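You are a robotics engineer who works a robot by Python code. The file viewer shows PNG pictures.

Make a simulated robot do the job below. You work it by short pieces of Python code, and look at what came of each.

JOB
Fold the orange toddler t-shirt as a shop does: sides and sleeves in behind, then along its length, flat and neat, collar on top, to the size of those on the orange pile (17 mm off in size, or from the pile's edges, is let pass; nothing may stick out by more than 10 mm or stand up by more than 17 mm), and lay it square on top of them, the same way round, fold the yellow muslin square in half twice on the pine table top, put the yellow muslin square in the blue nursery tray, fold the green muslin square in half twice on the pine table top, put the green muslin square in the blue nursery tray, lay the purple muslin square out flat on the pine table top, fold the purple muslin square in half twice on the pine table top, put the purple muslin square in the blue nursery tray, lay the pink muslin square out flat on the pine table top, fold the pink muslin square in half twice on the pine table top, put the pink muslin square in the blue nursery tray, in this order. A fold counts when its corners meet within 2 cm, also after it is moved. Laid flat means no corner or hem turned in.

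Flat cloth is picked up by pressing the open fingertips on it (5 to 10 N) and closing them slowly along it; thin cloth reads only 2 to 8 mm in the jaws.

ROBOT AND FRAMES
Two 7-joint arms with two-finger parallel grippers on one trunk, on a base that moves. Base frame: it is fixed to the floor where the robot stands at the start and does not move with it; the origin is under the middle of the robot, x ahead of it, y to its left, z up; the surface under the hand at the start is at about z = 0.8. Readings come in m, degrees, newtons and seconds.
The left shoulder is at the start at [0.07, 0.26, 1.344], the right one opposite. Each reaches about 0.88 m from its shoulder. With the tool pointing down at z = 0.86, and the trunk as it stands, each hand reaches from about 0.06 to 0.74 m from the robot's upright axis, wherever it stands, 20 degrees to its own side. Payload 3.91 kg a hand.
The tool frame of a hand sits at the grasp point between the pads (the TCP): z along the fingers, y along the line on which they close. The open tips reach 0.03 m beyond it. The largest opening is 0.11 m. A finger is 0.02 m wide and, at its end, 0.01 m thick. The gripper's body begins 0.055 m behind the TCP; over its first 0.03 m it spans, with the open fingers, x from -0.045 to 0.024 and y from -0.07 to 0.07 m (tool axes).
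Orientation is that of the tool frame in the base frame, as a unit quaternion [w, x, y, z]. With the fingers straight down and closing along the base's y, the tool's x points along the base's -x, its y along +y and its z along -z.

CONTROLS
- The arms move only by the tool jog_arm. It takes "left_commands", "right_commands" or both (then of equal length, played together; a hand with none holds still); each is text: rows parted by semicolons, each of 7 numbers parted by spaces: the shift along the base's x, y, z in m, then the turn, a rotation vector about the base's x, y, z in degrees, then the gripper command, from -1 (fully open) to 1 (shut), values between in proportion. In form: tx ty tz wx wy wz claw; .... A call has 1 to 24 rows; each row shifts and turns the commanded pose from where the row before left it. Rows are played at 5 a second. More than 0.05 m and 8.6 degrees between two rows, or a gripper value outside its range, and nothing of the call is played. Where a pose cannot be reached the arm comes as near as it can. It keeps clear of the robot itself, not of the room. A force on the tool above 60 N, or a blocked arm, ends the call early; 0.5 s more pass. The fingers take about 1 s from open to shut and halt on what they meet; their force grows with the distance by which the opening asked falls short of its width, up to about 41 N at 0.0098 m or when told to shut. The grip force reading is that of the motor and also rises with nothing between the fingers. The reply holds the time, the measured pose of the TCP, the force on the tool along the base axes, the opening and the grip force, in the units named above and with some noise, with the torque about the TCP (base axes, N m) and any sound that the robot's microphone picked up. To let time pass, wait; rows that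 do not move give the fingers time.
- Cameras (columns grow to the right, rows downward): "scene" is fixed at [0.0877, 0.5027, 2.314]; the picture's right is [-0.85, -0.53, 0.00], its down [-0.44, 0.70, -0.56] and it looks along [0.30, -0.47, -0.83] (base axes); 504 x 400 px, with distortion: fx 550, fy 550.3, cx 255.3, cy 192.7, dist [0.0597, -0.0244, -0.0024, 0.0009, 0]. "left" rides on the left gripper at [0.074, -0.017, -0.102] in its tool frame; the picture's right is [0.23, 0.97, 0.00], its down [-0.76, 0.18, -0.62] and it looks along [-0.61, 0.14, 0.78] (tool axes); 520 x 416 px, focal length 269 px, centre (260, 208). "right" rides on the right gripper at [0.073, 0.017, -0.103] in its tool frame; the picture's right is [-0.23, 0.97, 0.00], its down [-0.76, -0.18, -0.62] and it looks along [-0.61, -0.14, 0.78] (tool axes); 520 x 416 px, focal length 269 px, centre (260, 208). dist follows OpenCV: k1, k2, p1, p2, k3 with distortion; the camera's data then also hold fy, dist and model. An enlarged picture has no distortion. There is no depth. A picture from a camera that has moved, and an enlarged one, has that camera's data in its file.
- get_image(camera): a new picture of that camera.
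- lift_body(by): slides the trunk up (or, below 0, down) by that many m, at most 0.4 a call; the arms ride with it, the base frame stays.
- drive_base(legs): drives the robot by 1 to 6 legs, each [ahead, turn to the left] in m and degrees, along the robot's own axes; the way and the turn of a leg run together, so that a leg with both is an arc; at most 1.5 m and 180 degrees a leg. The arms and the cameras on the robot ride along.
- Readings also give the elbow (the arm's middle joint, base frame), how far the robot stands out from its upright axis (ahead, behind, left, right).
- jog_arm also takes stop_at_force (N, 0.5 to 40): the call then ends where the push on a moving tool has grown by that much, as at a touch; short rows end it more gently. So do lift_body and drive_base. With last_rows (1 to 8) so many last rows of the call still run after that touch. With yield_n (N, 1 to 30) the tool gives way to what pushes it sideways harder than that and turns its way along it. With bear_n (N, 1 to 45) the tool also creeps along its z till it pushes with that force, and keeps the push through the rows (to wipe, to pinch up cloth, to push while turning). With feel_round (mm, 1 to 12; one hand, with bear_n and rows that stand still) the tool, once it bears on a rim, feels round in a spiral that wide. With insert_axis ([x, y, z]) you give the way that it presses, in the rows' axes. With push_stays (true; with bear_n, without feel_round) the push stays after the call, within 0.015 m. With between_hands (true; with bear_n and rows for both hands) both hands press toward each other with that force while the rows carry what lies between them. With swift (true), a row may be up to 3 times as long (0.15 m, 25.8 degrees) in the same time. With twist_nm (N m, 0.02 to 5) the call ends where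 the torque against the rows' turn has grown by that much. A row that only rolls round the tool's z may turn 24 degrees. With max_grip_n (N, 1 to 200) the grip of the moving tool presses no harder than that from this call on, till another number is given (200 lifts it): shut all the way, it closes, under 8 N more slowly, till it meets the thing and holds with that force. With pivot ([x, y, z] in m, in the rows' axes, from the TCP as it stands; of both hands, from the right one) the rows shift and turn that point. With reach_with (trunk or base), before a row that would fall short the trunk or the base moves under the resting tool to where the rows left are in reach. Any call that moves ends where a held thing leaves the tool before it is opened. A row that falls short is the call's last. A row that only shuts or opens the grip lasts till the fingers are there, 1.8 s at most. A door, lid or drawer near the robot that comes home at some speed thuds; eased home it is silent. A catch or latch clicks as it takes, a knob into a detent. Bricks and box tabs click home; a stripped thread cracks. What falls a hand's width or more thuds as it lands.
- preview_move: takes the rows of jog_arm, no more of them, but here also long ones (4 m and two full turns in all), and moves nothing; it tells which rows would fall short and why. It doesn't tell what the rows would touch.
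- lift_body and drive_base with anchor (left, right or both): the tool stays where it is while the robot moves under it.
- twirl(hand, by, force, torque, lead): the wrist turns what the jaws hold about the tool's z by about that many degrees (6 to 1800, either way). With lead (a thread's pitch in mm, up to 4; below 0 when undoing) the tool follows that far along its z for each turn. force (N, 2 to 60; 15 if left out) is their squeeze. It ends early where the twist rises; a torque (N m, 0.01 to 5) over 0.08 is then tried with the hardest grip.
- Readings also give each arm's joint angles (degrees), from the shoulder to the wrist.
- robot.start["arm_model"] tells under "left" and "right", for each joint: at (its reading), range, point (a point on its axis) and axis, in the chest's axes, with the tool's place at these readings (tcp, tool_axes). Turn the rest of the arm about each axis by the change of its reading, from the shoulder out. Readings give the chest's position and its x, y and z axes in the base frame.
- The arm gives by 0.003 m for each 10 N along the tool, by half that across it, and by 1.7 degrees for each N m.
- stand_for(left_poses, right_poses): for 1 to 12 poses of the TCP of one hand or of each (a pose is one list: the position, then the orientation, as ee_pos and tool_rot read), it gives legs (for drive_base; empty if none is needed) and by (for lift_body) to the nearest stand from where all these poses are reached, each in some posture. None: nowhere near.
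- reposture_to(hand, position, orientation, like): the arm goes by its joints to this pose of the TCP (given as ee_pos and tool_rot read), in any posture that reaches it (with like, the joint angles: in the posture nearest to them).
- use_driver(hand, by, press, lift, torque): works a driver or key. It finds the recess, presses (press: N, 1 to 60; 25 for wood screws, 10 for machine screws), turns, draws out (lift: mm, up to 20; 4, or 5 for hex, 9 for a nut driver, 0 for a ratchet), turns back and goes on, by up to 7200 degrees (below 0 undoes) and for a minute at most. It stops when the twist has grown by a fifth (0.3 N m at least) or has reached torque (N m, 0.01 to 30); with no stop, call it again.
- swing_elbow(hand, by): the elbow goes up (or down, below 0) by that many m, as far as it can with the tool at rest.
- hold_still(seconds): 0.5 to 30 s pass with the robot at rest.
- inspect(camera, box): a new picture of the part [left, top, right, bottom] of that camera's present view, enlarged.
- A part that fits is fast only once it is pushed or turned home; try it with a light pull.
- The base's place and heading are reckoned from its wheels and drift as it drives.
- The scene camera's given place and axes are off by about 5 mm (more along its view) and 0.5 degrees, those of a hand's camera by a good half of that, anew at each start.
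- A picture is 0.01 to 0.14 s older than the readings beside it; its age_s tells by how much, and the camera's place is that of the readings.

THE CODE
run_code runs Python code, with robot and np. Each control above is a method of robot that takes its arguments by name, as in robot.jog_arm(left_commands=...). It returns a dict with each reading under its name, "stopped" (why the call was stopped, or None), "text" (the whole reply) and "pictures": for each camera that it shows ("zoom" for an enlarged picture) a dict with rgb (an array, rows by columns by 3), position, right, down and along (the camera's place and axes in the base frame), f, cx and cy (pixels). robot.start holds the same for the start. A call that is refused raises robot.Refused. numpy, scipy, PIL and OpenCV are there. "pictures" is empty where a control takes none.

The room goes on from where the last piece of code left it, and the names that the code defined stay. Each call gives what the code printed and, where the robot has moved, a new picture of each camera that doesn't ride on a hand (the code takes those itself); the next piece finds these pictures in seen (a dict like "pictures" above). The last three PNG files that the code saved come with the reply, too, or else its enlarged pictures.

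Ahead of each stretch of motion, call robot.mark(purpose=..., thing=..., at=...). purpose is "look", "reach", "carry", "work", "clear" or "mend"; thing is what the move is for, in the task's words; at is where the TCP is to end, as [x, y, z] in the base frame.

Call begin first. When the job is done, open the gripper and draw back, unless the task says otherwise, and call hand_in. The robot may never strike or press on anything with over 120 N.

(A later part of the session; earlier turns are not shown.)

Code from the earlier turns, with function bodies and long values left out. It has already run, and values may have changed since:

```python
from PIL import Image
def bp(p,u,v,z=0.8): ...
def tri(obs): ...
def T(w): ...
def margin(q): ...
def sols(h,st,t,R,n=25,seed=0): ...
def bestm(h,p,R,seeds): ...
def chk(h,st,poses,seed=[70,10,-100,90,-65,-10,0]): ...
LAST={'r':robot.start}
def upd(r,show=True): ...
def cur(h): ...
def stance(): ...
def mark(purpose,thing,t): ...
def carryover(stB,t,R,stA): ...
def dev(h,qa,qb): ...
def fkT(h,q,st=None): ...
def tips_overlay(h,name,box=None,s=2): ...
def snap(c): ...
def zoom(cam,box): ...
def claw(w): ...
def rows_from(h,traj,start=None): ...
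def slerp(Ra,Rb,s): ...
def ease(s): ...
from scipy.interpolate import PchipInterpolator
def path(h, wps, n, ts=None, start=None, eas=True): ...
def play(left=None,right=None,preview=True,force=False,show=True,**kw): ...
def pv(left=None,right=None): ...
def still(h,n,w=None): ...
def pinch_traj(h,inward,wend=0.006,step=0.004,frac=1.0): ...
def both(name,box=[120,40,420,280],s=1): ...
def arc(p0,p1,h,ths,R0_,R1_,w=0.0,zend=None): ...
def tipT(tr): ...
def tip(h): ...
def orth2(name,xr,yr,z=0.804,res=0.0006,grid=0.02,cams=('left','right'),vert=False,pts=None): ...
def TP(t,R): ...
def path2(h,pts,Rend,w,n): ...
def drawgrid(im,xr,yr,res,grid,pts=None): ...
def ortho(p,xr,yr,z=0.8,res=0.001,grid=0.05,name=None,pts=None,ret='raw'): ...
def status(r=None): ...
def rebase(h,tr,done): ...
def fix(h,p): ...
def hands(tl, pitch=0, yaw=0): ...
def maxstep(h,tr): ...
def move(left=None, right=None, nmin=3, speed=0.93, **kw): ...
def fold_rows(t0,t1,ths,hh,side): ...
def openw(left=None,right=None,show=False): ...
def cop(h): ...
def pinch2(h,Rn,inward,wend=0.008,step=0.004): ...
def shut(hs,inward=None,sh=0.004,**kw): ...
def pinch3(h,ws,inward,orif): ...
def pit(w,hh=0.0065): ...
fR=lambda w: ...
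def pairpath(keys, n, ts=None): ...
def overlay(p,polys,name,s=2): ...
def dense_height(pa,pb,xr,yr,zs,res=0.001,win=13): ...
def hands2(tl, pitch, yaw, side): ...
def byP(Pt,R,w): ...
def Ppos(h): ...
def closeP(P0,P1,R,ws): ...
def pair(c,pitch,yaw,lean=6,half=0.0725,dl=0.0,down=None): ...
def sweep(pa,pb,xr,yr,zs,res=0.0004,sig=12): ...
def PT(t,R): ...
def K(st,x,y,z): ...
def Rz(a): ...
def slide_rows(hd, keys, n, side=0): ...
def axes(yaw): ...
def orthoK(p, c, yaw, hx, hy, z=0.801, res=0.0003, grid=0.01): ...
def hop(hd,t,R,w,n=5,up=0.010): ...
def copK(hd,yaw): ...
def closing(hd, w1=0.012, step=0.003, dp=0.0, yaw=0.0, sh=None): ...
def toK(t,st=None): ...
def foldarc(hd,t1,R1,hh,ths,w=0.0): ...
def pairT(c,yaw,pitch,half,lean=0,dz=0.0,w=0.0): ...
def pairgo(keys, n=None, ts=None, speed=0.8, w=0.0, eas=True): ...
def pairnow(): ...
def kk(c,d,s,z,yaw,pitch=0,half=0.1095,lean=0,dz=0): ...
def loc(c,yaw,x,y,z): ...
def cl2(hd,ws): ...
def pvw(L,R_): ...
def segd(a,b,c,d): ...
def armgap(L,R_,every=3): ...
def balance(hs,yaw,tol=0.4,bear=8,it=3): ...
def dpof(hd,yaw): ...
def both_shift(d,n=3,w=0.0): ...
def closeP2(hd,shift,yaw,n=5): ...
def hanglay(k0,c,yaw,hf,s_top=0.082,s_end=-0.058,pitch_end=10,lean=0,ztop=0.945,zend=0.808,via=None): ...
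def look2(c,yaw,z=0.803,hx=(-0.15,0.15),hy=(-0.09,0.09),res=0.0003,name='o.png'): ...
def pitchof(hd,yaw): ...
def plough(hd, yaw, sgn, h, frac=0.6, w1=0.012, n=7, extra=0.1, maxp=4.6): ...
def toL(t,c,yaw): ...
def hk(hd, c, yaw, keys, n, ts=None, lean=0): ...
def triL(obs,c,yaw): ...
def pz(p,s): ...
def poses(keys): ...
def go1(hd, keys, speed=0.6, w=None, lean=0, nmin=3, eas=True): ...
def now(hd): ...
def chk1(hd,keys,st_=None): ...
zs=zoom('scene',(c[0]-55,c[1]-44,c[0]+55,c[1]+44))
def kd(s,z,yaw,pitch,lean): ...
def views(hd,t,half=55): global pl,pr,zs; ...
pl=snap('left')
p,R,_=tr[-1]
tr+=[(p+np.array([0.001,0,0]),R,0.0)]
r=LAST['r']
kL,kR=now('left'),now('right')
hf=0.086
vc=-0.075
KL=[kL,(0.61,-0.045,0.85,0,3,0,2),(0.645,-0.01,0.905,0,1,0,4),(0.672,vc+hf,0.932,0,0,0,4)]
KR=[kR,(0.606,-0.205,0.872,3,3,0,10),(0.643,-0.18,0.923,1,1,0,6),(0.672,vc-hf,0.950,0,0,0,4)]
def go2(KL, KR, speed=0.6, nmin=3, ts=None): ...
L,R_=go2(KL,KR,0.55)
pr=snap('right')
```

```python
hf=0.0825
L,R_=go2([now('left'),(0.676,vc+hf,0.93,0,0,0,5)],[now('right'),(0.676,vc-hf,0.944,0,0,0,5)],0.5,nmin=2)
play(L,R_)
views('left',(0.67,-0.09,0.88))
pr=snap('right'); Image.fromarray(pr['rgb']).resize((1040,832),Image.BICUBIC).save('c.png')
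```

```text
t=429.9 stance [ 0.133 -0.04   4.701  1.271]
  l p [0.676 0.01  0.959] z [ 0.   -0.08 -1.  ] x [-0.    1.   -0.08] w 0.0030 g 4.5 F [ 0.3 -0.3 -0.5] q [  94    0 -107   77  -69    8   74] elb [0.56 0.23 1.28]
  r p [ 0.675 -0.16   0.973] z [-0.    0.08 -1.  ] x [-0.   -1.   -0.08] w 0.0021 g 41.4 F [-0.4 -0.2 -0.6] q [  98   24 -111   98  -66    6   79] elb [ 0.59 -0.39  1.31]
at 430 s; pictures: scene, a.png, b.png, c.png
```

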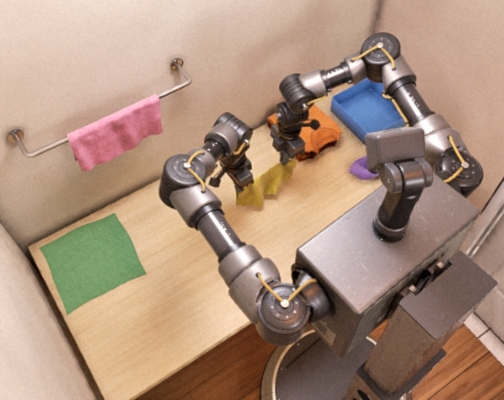

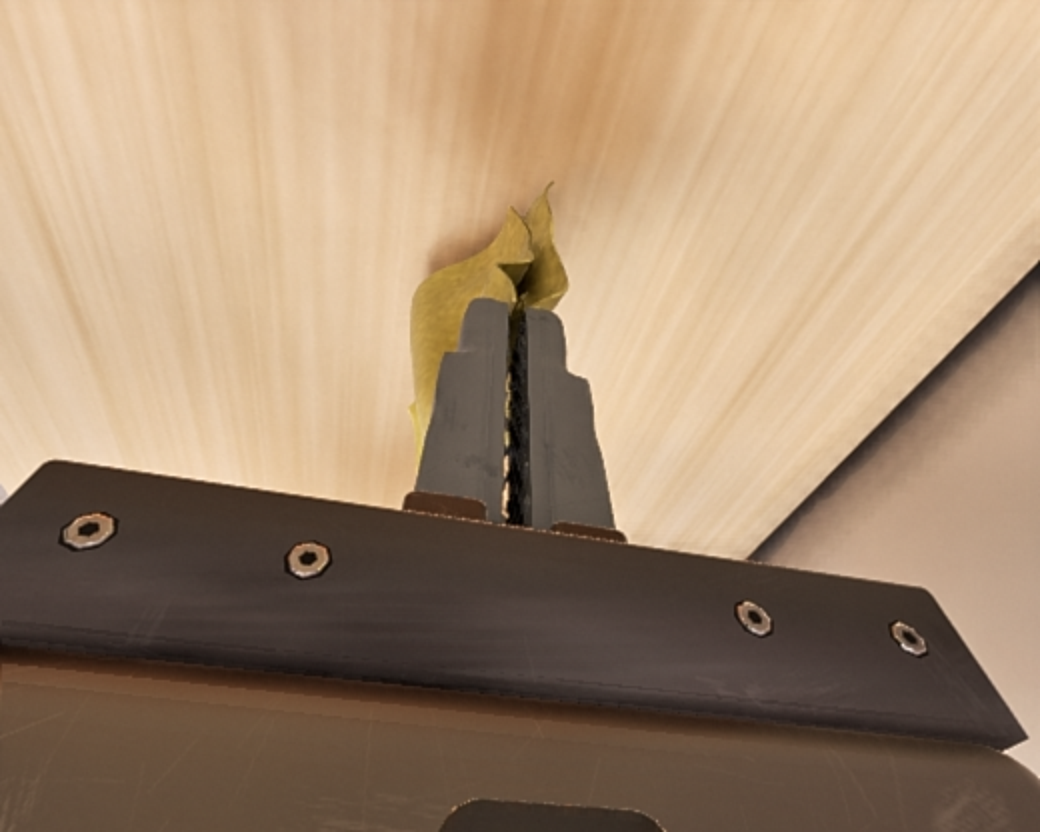

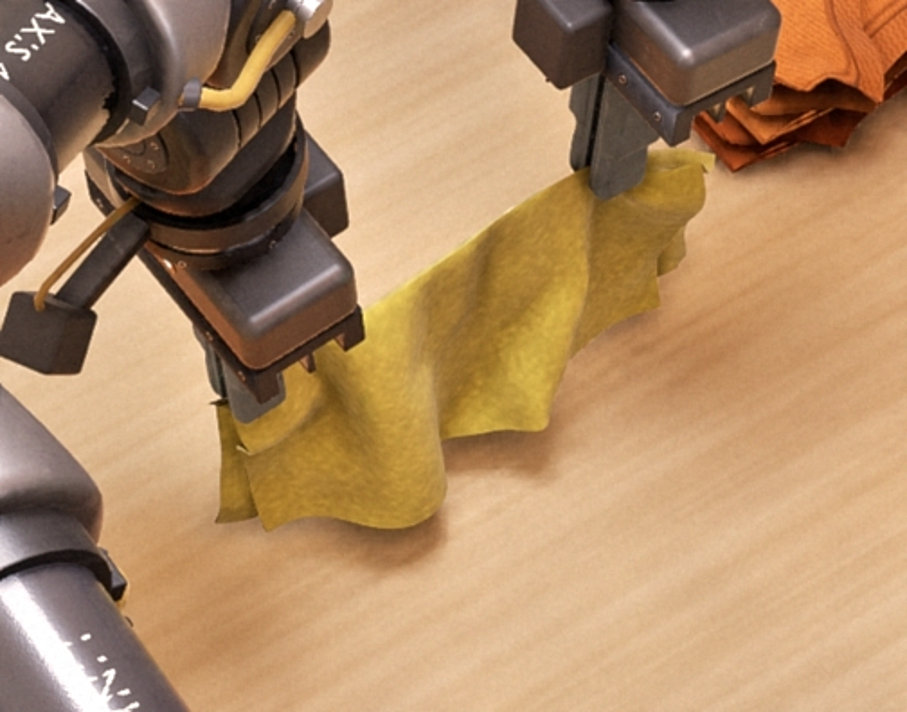

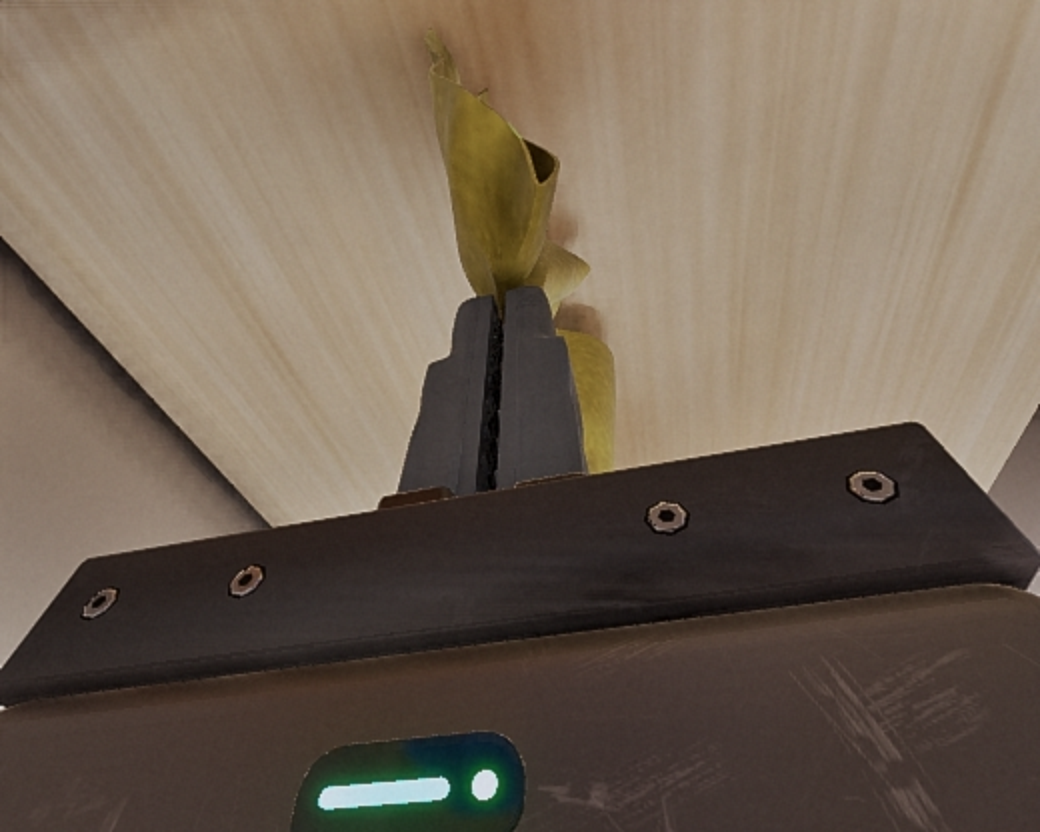

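```python
hf=0.0835
L,R_=go2([now('left'),(0.69,vc+hf,0.928,1,36,0,0)],[now('right'),(0.682,vc-hf,0.940,-1,36,0,0)],0.7,nmin=2)
armgap(L,R_,4)
play(L,R_)
views('left',(0.68,-0.09,0.88))
pr=snap('right'); Image.fromarray(pr['rgb']).resize((1040,832),Image.BICUBIC).save('c.png')
```

```text
0 wrist 0.200 fore 0.200 [  95.    1. -110.   80.  -67.    7.   76.] [  98.   24. -111.  101.  -66.    3.   81.]
4 wrist 0.177 fore 0.177 [  94.    1. -111.   96.  -68.  -22.   91.] [  99.   21. -115.  116.  -69.  -26.   98.]
7 wrist 0.163 fore 0.163 [  94.   -3. -114.  101.  -72.  -37.  101.] [ 100.   14. -123.  121.  -72.  -41.  114.]
t=432.4 stance [ 0.133 -0.04   4.701  1.272]
  l p [0.672 0.008 0.952] z [ 0.59  0.01 -0.81] x [-0.02  1.   -0.  ] w 0.0030 g 4.9 F [ 0.3  0.1 -0.4] q [  93   -2 -114  101  -72  -37  101] elb [0.56 0.21 1.28]
  r p [ 0.664 -0.157  0.965] z [ 0.59 -0.01 -0.81] x [-0.01 -1.    0.  ] w 0.0021 g 40.9 F [ 0.3 -0.2 -0.7] q [  99   14 -122  121  -74  -41  114] elb [ 0.6  -0.33  1.31]
at 433 s; pictures: scene, a.png, b.png, c.png
```

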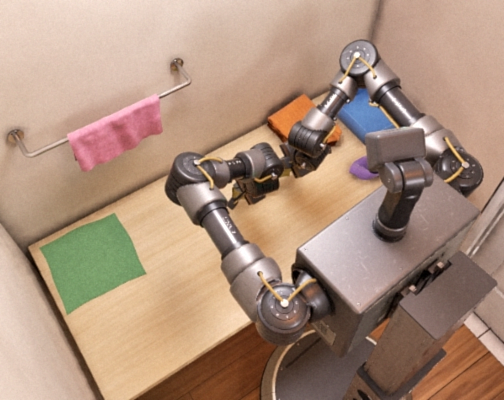

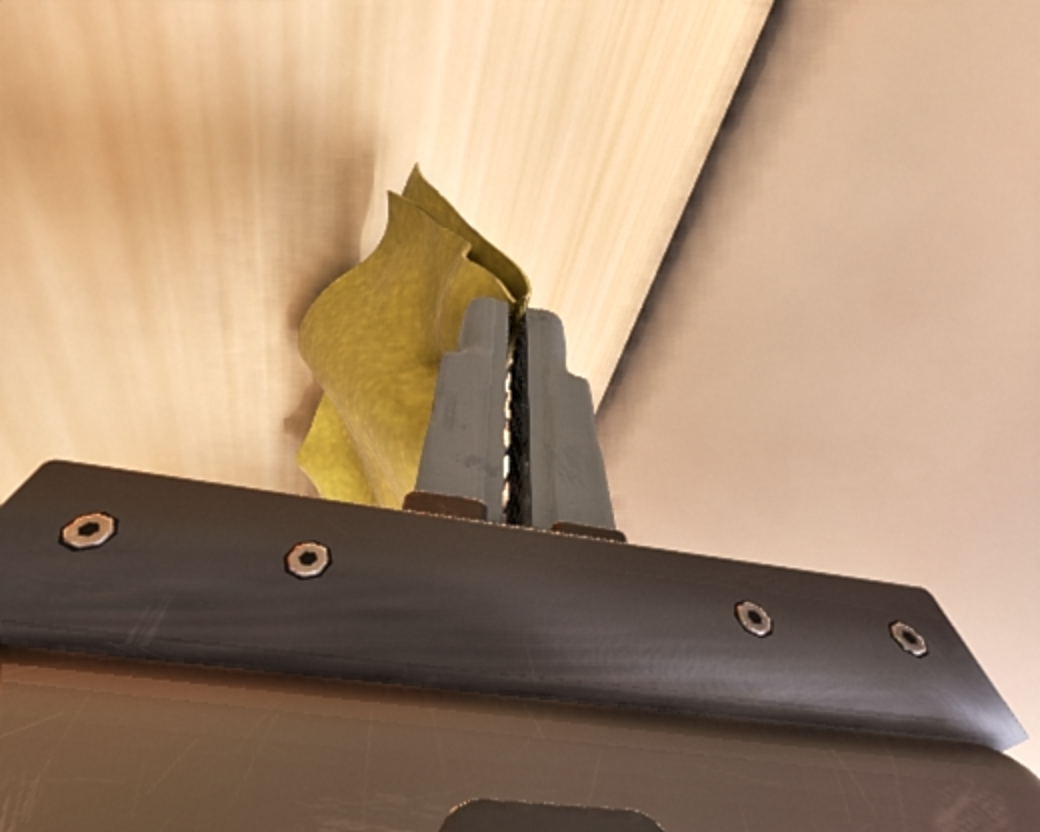

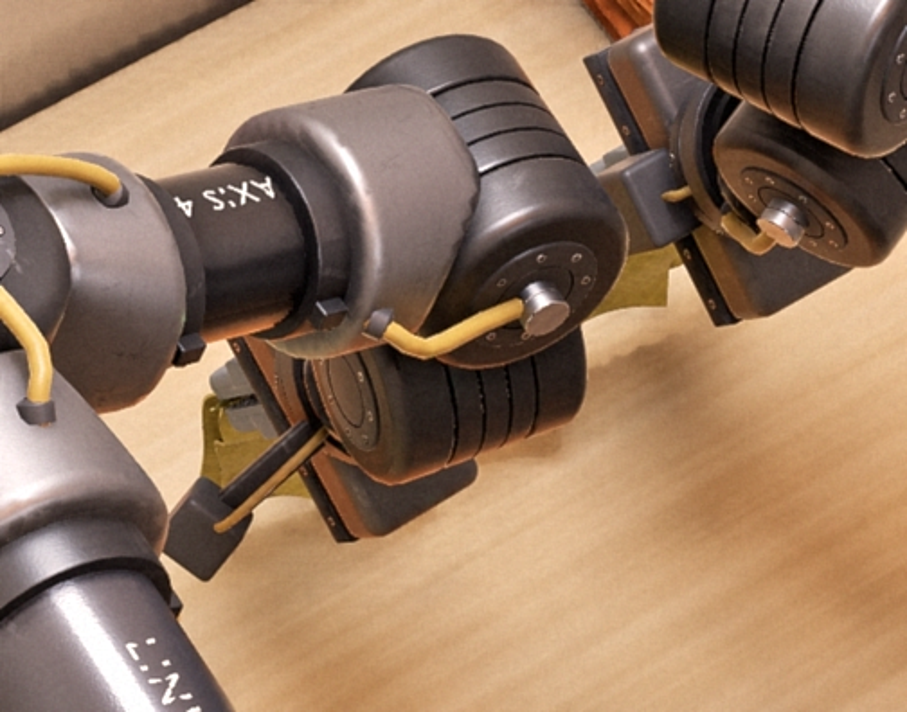

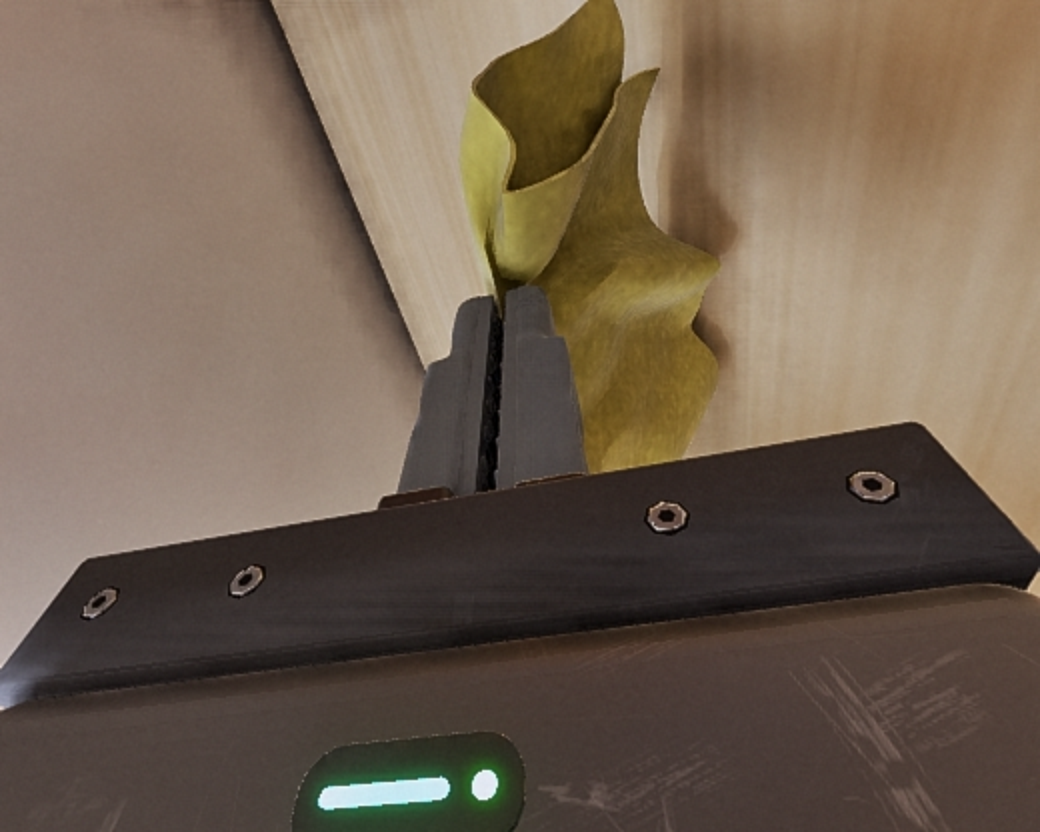

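```python
for nm,o in [('sharp',[(pl,*pz((298,463),2)),(pr,*pz((720,262),2))]),('round',[(pl,*pz((300,335),2)),(pr,*pz((718,375),2))]),('K3',[(pr,*pz((658,68),2)),(zs,*pz((668,305),1.8))])]:
    X,e=tri(o); print(nm,T(X).round(3),e)
for z in (0.81,0.82,0.83): print(z,'K2',T(bp(pl,*pz((388,190),2),z)).round(3),'K1',T(bp(pl,*pz((417,163),2),z)).round(3),'K4',T(bp(pr,*pz((605,-5),2),z)).round(3))
print(np.round(now('left'),3),np.round(now('right'),3))
```

```text
sharp [ 0.667 -0.124  0.827] [0.0011, 0.0011]
round [ 0.673 -0.057  0.816] [0.0017, 0.0017]
K3 [ 0.686 -0.197  0.83 ] [0.0015, 0.0015]
0.81 K2 [0.71  0.006 0.81 ] K1 [0.722 0.018 0.81 ] K4 [ 0.717 -0.22   0.81 ]
0.82 K2 [0.704 0.01  0.82 ] K1 [0.716 0.021 0.82 ] K4 [ 0.711 -0.221  0.82 ]
0.83 K2 [0.699 0.013 0.83 ] K1 [0.71  0.024 0.83 ] K4 [ 0.706 -0.221  0.83 ]
[ 0.689  0.008  0.928  1.103 36.026  0.     0.277] [ 0.682 -0.158  0.94  -0.809 36.197  0.    -0.054]
at 433 s; pictures: none, as the robot has not moved
```

```python
prof=[(0.668,0.909,36),(0.635,0.892,34),(0.595,0.862,30),(0.562,0.828,24),(0.542,0.808,20)]
KL=[now('left')]+[(u,vc+hf,z,1+i*0.6,p,0,0) for i,(u,z,p) in enumerate(prof)]
KR=[now('right')]+[(u-0.008-0.0012*i,vc-hf,z+0.012*(1-i/4),-1-i*0.6,p,0,0) for i,(u,z,p) in enumerate(prof)]
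L,R_=go2(KL,KR,0.5); print(len(L)); armgap(L,R_,4)
play(L,R_)
views('left',(0.62,-0.09,0.82))
pr=snap('right'); Image.fromarray(pr['rgb']).resize((1040,832),Image.BICUBIC).save('c.png')
```

```text
11
0 wrist 0.163 fore 0.163 [  93.   -3. -115.  102.  -72.  -38.  102.] [  99.   13. -124.  122.  -73.  -42.  116.]
4 wrist 0.160 fore 0.160 [  90.   -8. -121.  108.  -75.  -39.  117.] [  95.    4. -132.  128.  -76.  -46.  135.]
8 wrist 0.159 fore 0.159 [  82.   -7. -121.  108.  -74.  -37.  117.] [  85.    5. -131.  126.  -75.  -46.  133.]
10 wrist 0.159 fore 0.159 [  80.   -6. -120.  107.  -74.  -36.  115.] [  82.    7. -129.  125.  -74.  -45.  130.]
PREVIEW: left hand would fall short: row 7 (row 7: the arm would meet the other arm; short by 0.016 m and 2.0 degrees; another posture of the arm reaches the last pose; with reach_with the robot looks for a place from which the rows are in reach)
at 433 s; pictures: scene, a.png, b.png, c.png
```

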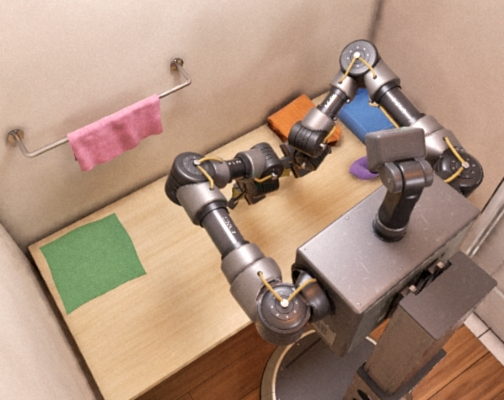

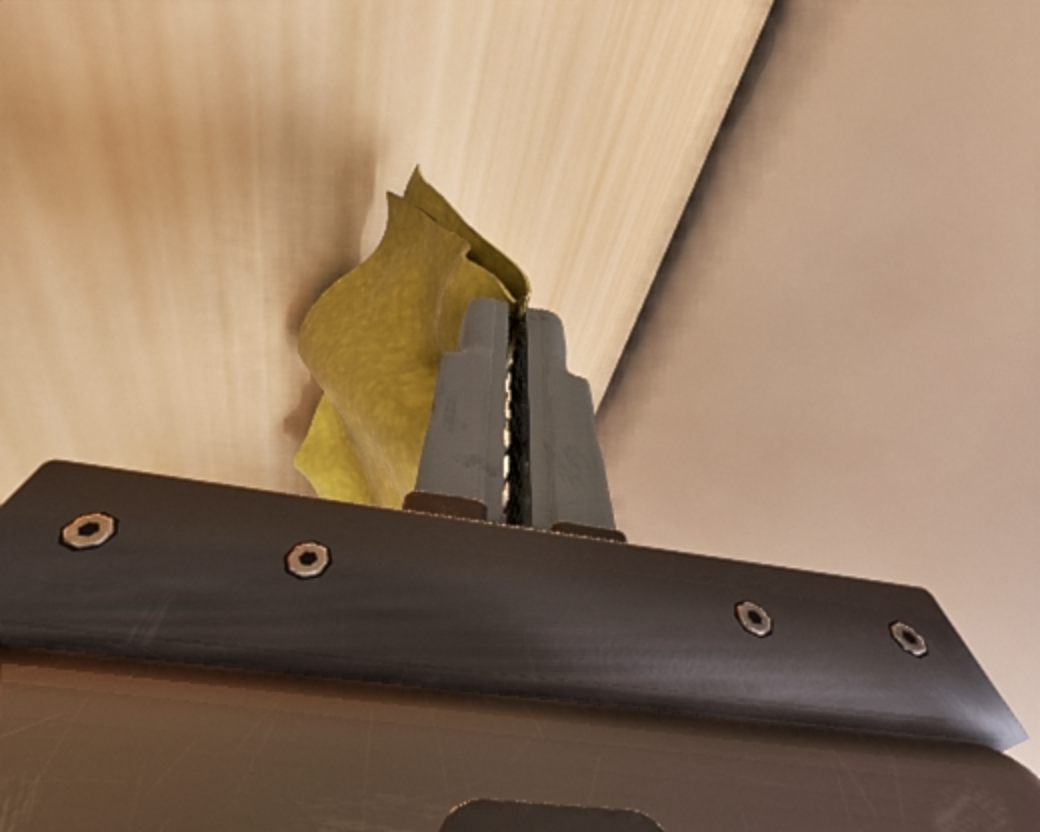

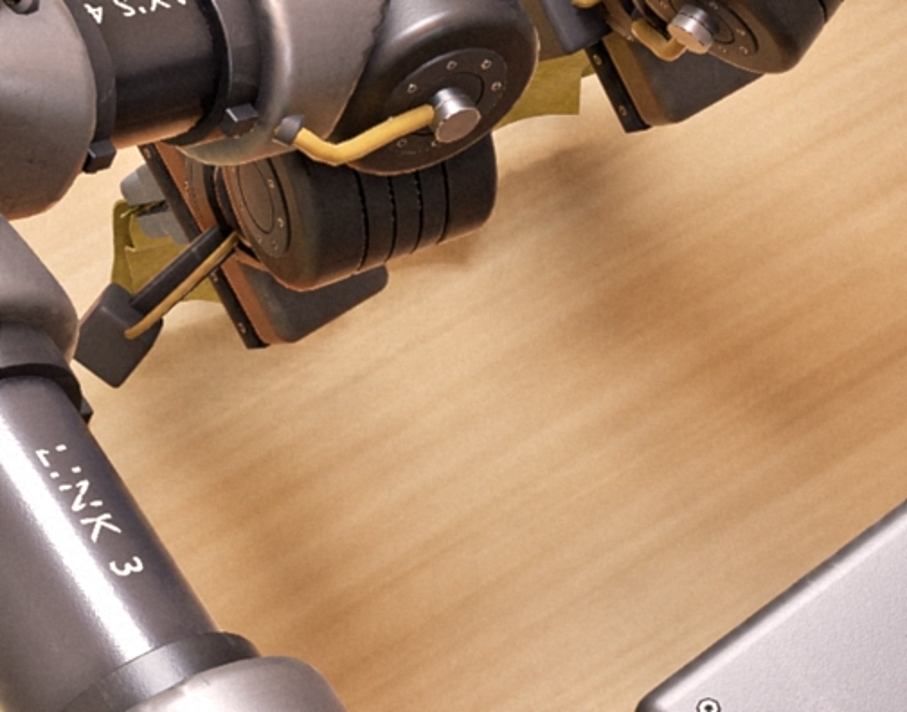

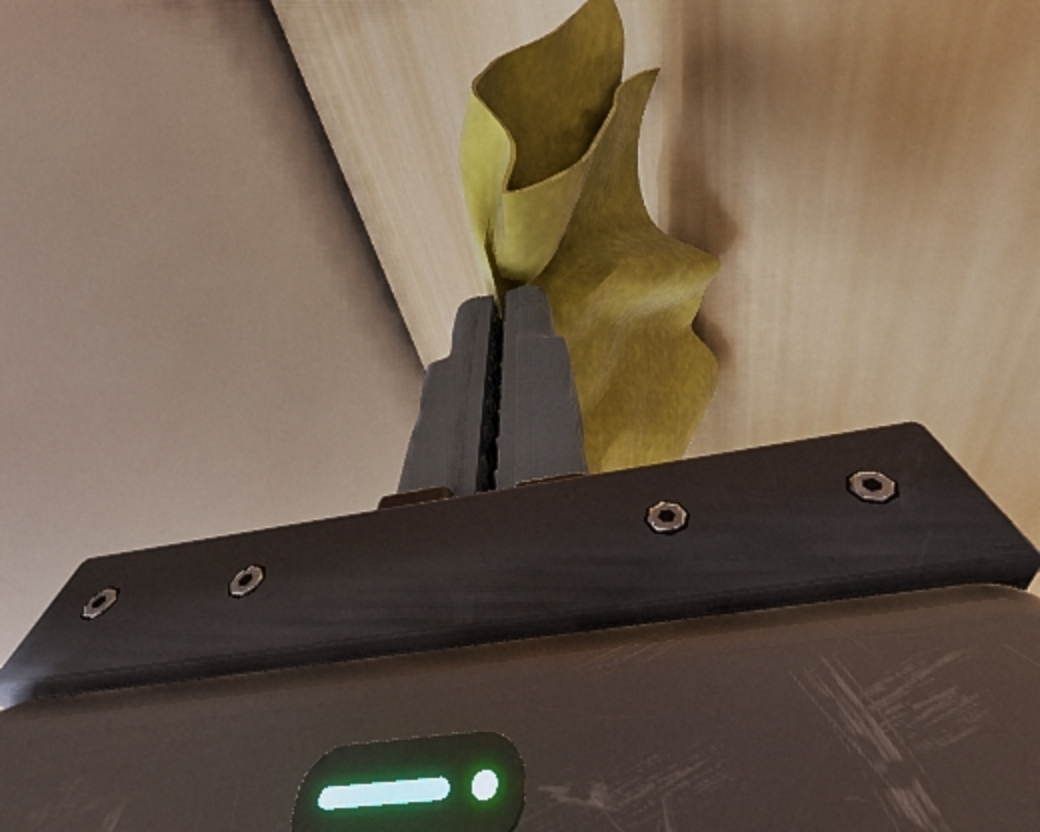

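```python
prof=[(0.668,0.909,35,2),(0.635,0.892,31,4),(0.595,0.862,24,5),(0.562,0.828,17,5),(0.542,0.808,12,5)]
KL=[now('left')]+[(u,vc+hf,z,1,p,0,ln) for i,(u,z,p,ln) in enumerate(prof)]
KR=[now('right')]+[(u-0.008-0.0012*i,vc-hf,z+0.012*(1-i/4),-1,p,0,ln) for i,(u,z,p,ln) in enumerate(prof)]
L,R_=go2(KL,KR,0.5); print(len(L)); armgap(L,R_,4)
if play(L,R_):
    views('left',(0.62,-0.09,0.82))
    pr=snap('right'); Image.fromarray(pr['rgb']).resize((1040,832),Image.BICUBIC).save('c.png')
```

```text
10
0 wrist 0.169 fore 0.169 [  92.   -2. -114.  102.  -71.  -38.  101.] [  98.   14. -124.  122.  -72.  -43.  115.]
4 wrist 0.201 fore 0.201 [  87.    1. -115.  110.  -70.  -38.  104.] [  91.   17. -123.  128.  -71.  -45.  115.]
8 wrist 0.204 fore 0.204 [  78.    3. -113.  107.  -68.  -32.   98.] [  78.   21. -117.  124.  -68.  -41.  105.]
9 wrist 0.204 fore 0.204 [  77.    3. -112.  107.  -68.  -31.   97.] [  77.   22. -116.  124.  -68.  -40.  104.]
t=435.7 stance [ 0.133 -0.04   4.701  1.271]
  l p [0.537 0.012 0.838] z [ 0.21 -0.08 -0.97] x [ 0.    1.   -0.09] w 0.0034 g 6.0 F [ 0.5 -0.1  0.2] q [  80    2 -116  107  -64  -30   98] elb [0.55 0.24 1.19]
  r p [ 0.523 -0.162  0.838] z [ 0.21  0.08 -0.98] x [-0.   -1.   -0.09] w 0.0021 g 41.3 F [0.1 0.1 0.1] q [  82   20 -123  124  -61  -39  105] elb [ 0.59 -0.37  1.2 ]
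at 436 s; pictures: scene, a.png, b.png, c.png
```

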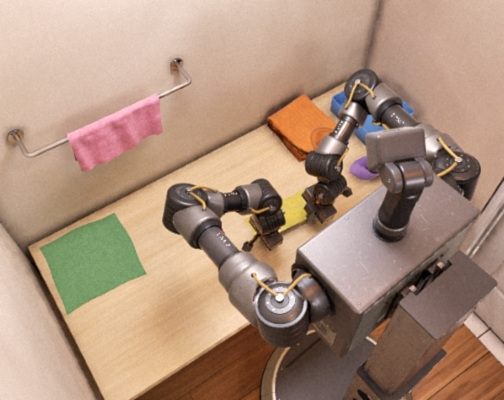

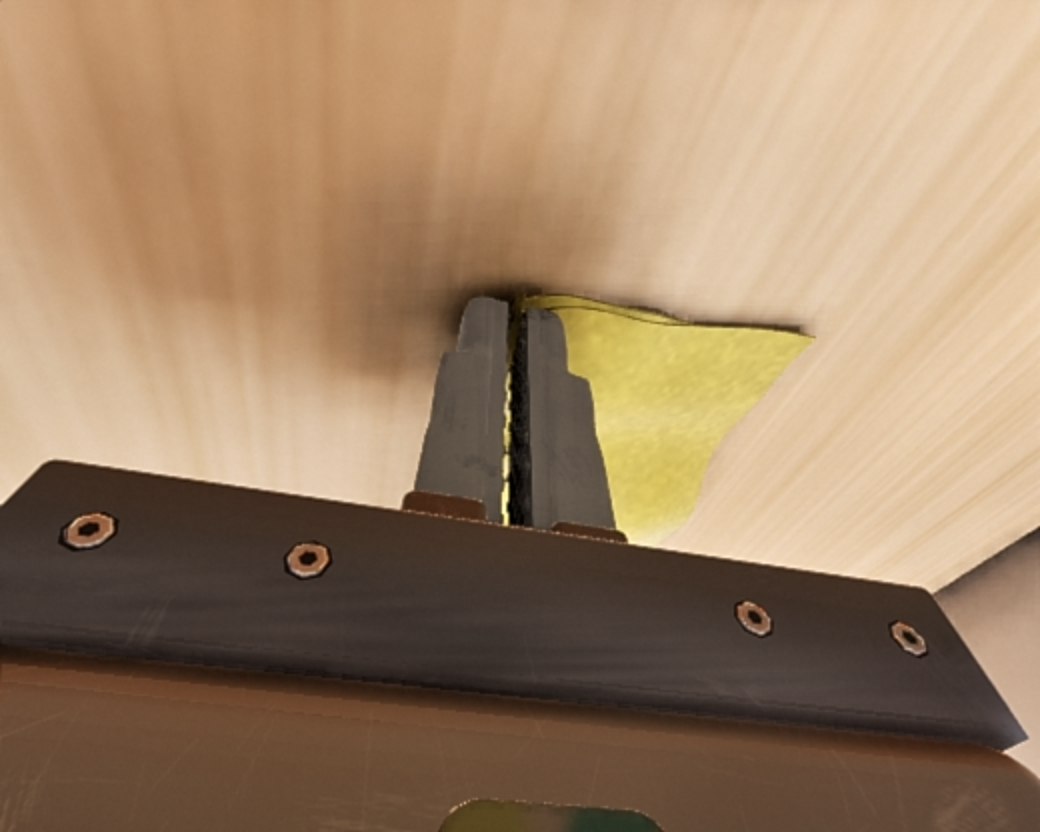

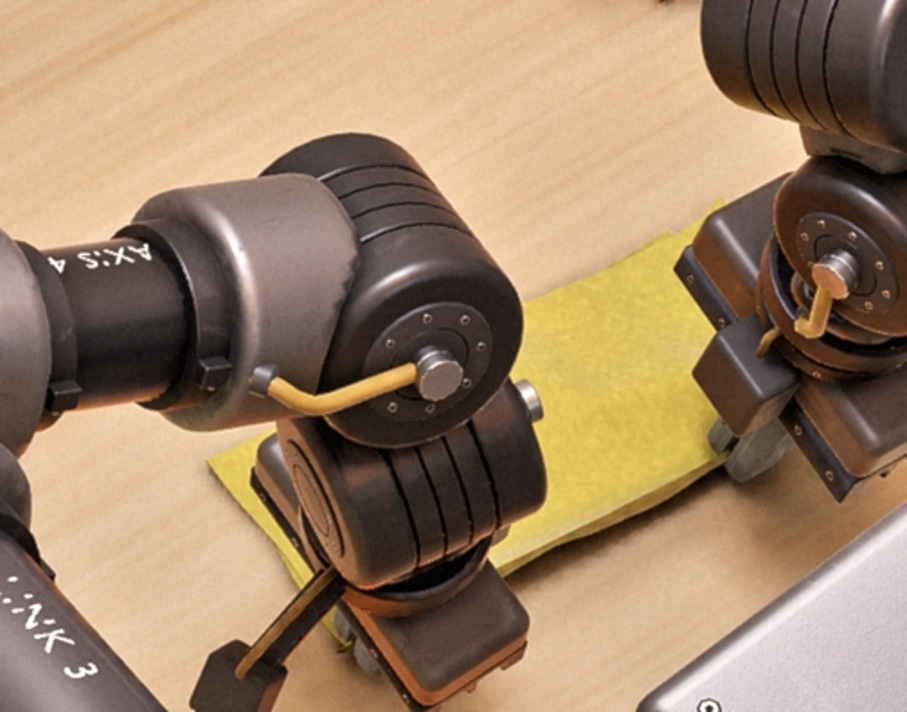

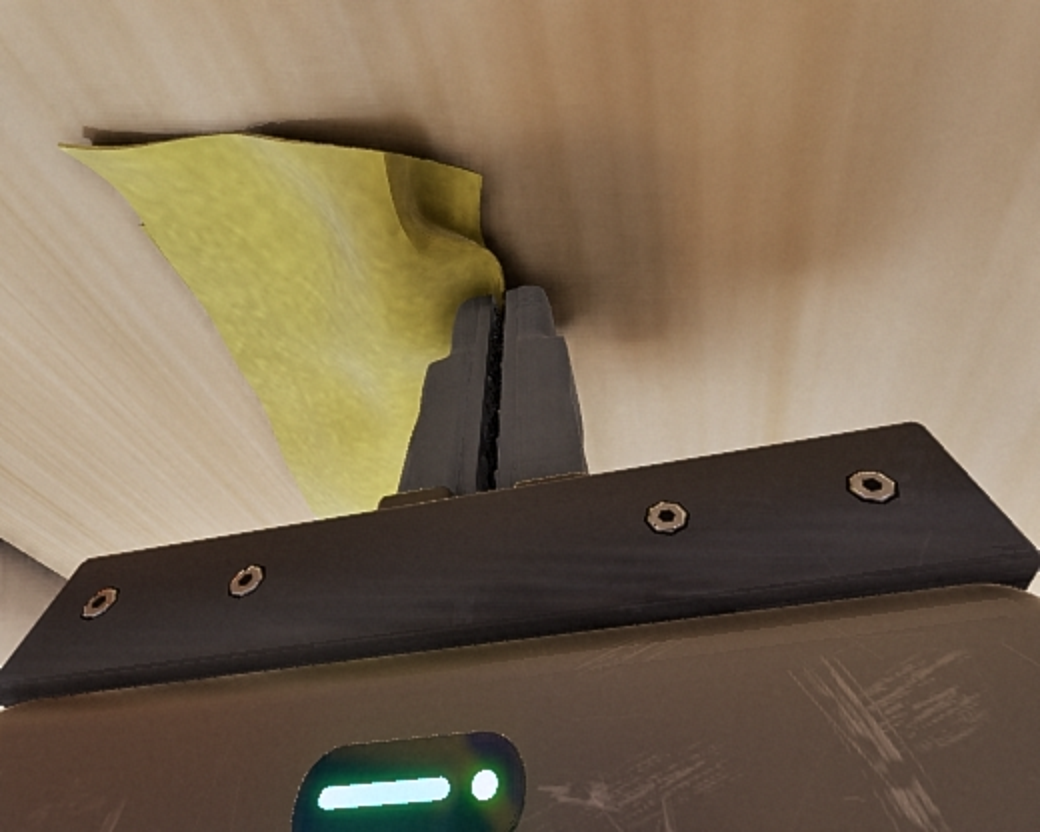

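```python
xr,yr=(0.50,0.69),(-0.25,0.06)
o1=ortho(pr,xr,yr,z=0.803,res=0.0003,grid=0.01,ret='im'); o2=ortho(pl,xr,yr,z=0.803,res=0.0003,grid=0.01,ret='im')
Image.fromarray(np.vstack([o1,o2])).save('a.png')
zr=zoom('right',(20,50,140,146)); Image.fromarray(zr['rgb']).resize((1040,832),Image.BICUBIC).save('b.png')
zl=zoom('left',(250,125,420,261)); Image.fromarray(zl['rgb']).resize((1040,832),Image.BICUBIC).save('c.png')
```

```text
at 436 s; pictures: a.png, b.png, c.png
```

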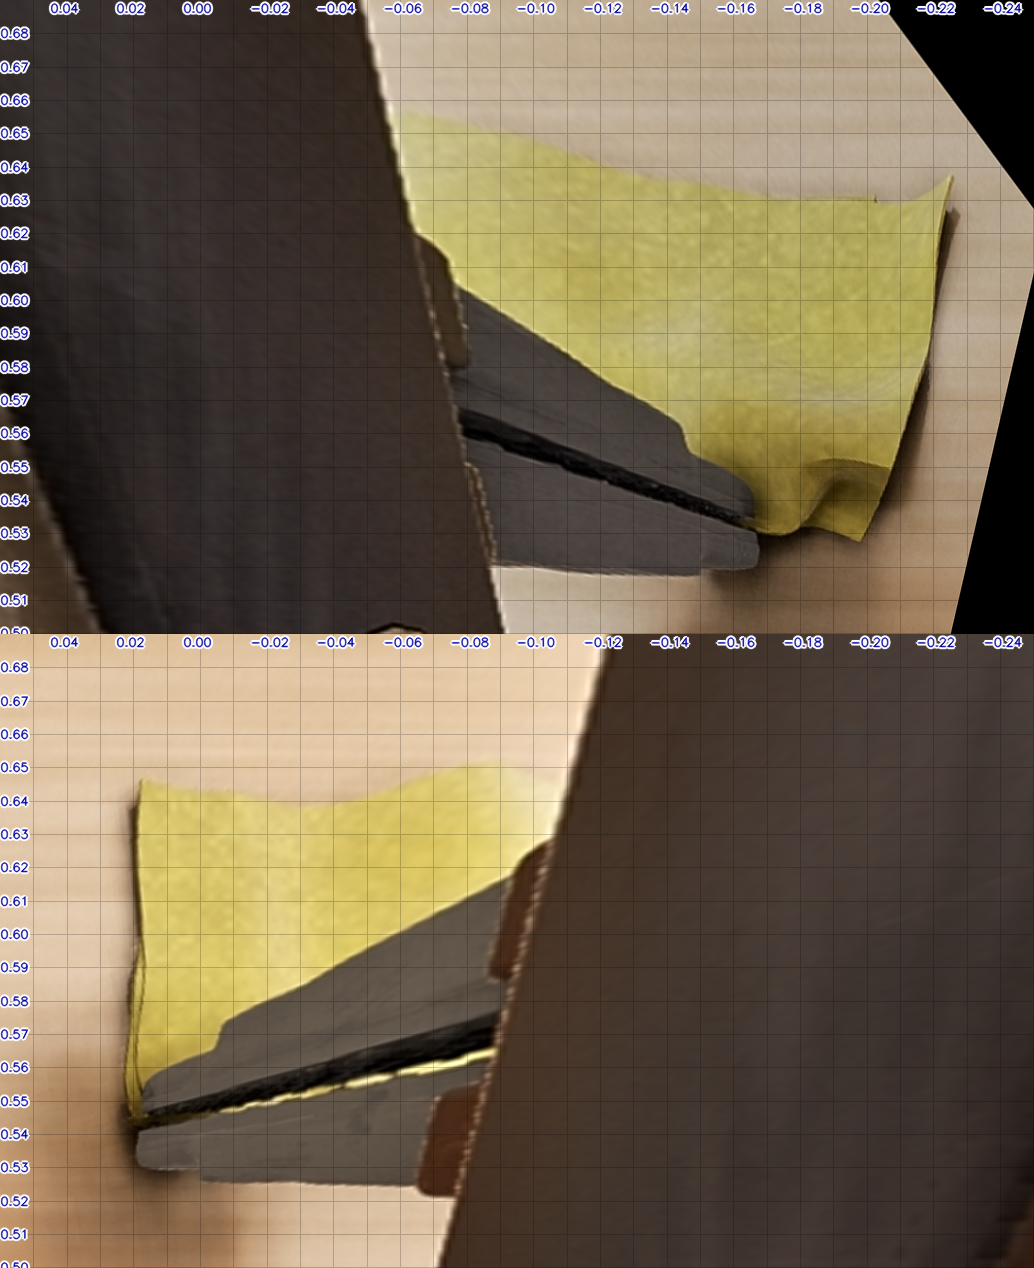

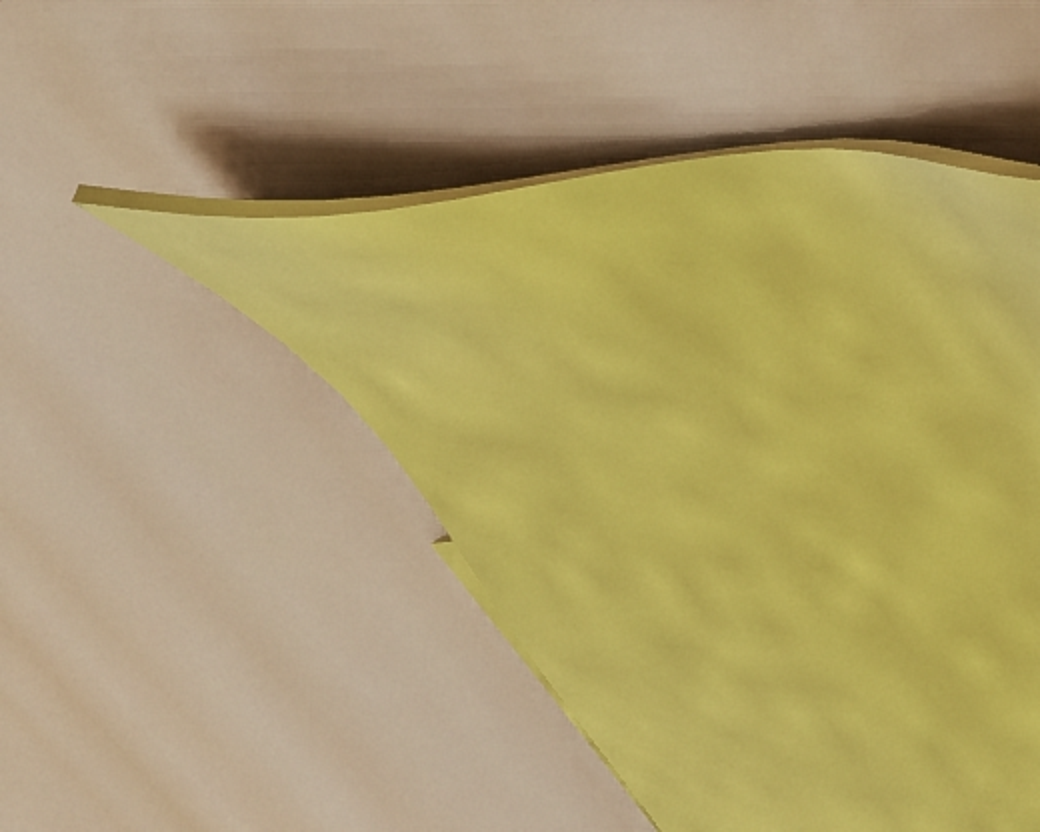

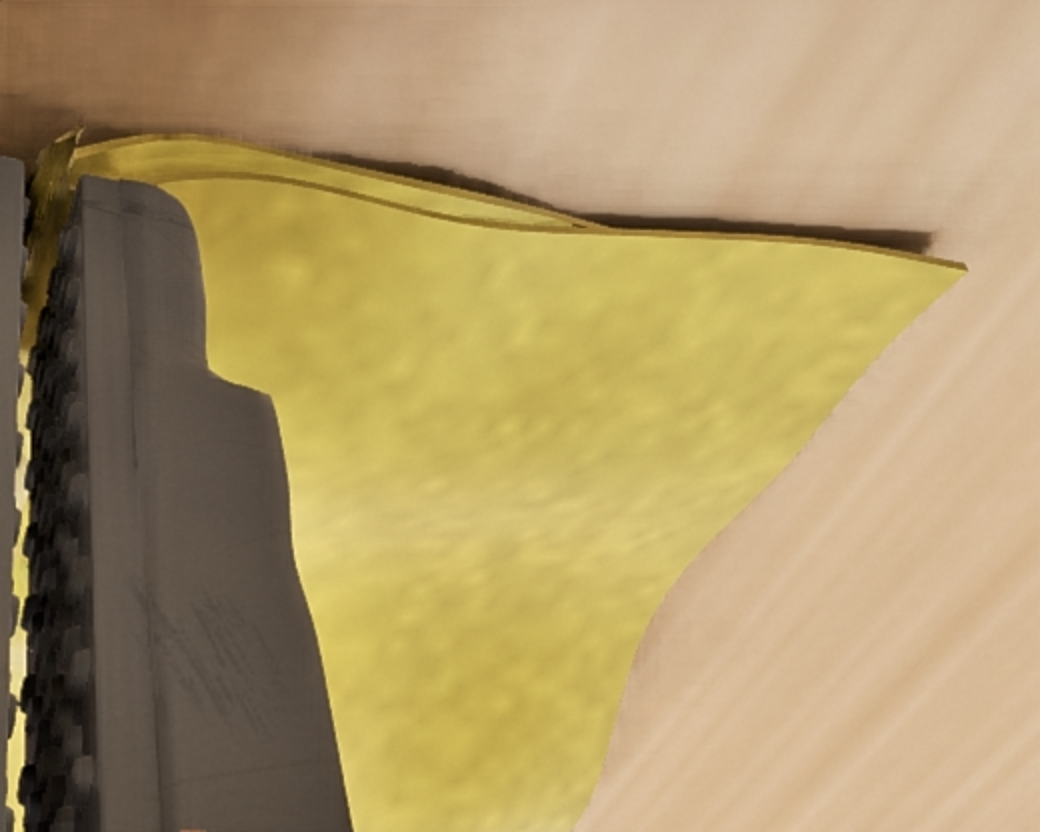

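```python
kR=now('right'); print(np.round(kR,4))
R=cur('right')[1]; t=tip('right')
play(None,[(TP(t+np.array([-0.004,0,0.001]),R),R,0.016),(TP(t+np.array([-0.007,0,0.002]),R),R,0.024)],show=False)
tr=go1('right',[now('right'),(0.524,-0.168,0.828,-1,8,0.028,3),(0.53,-0.195,0.84,-1,3,0.034,0)],speed=0.6)
play(None,tr,show=False)
views('right',(0.60,-0.12,0.82))
o1=ortho(pr,xr,yr,z=0.803,res=0.0003,grid=0.01,name='c.png')
```

```text
[ 0.529 -0.159  0.809 -1.093 11.783  0.     5.051]
at 438 s; pictures: scene, a.png, b.png, c.png
```

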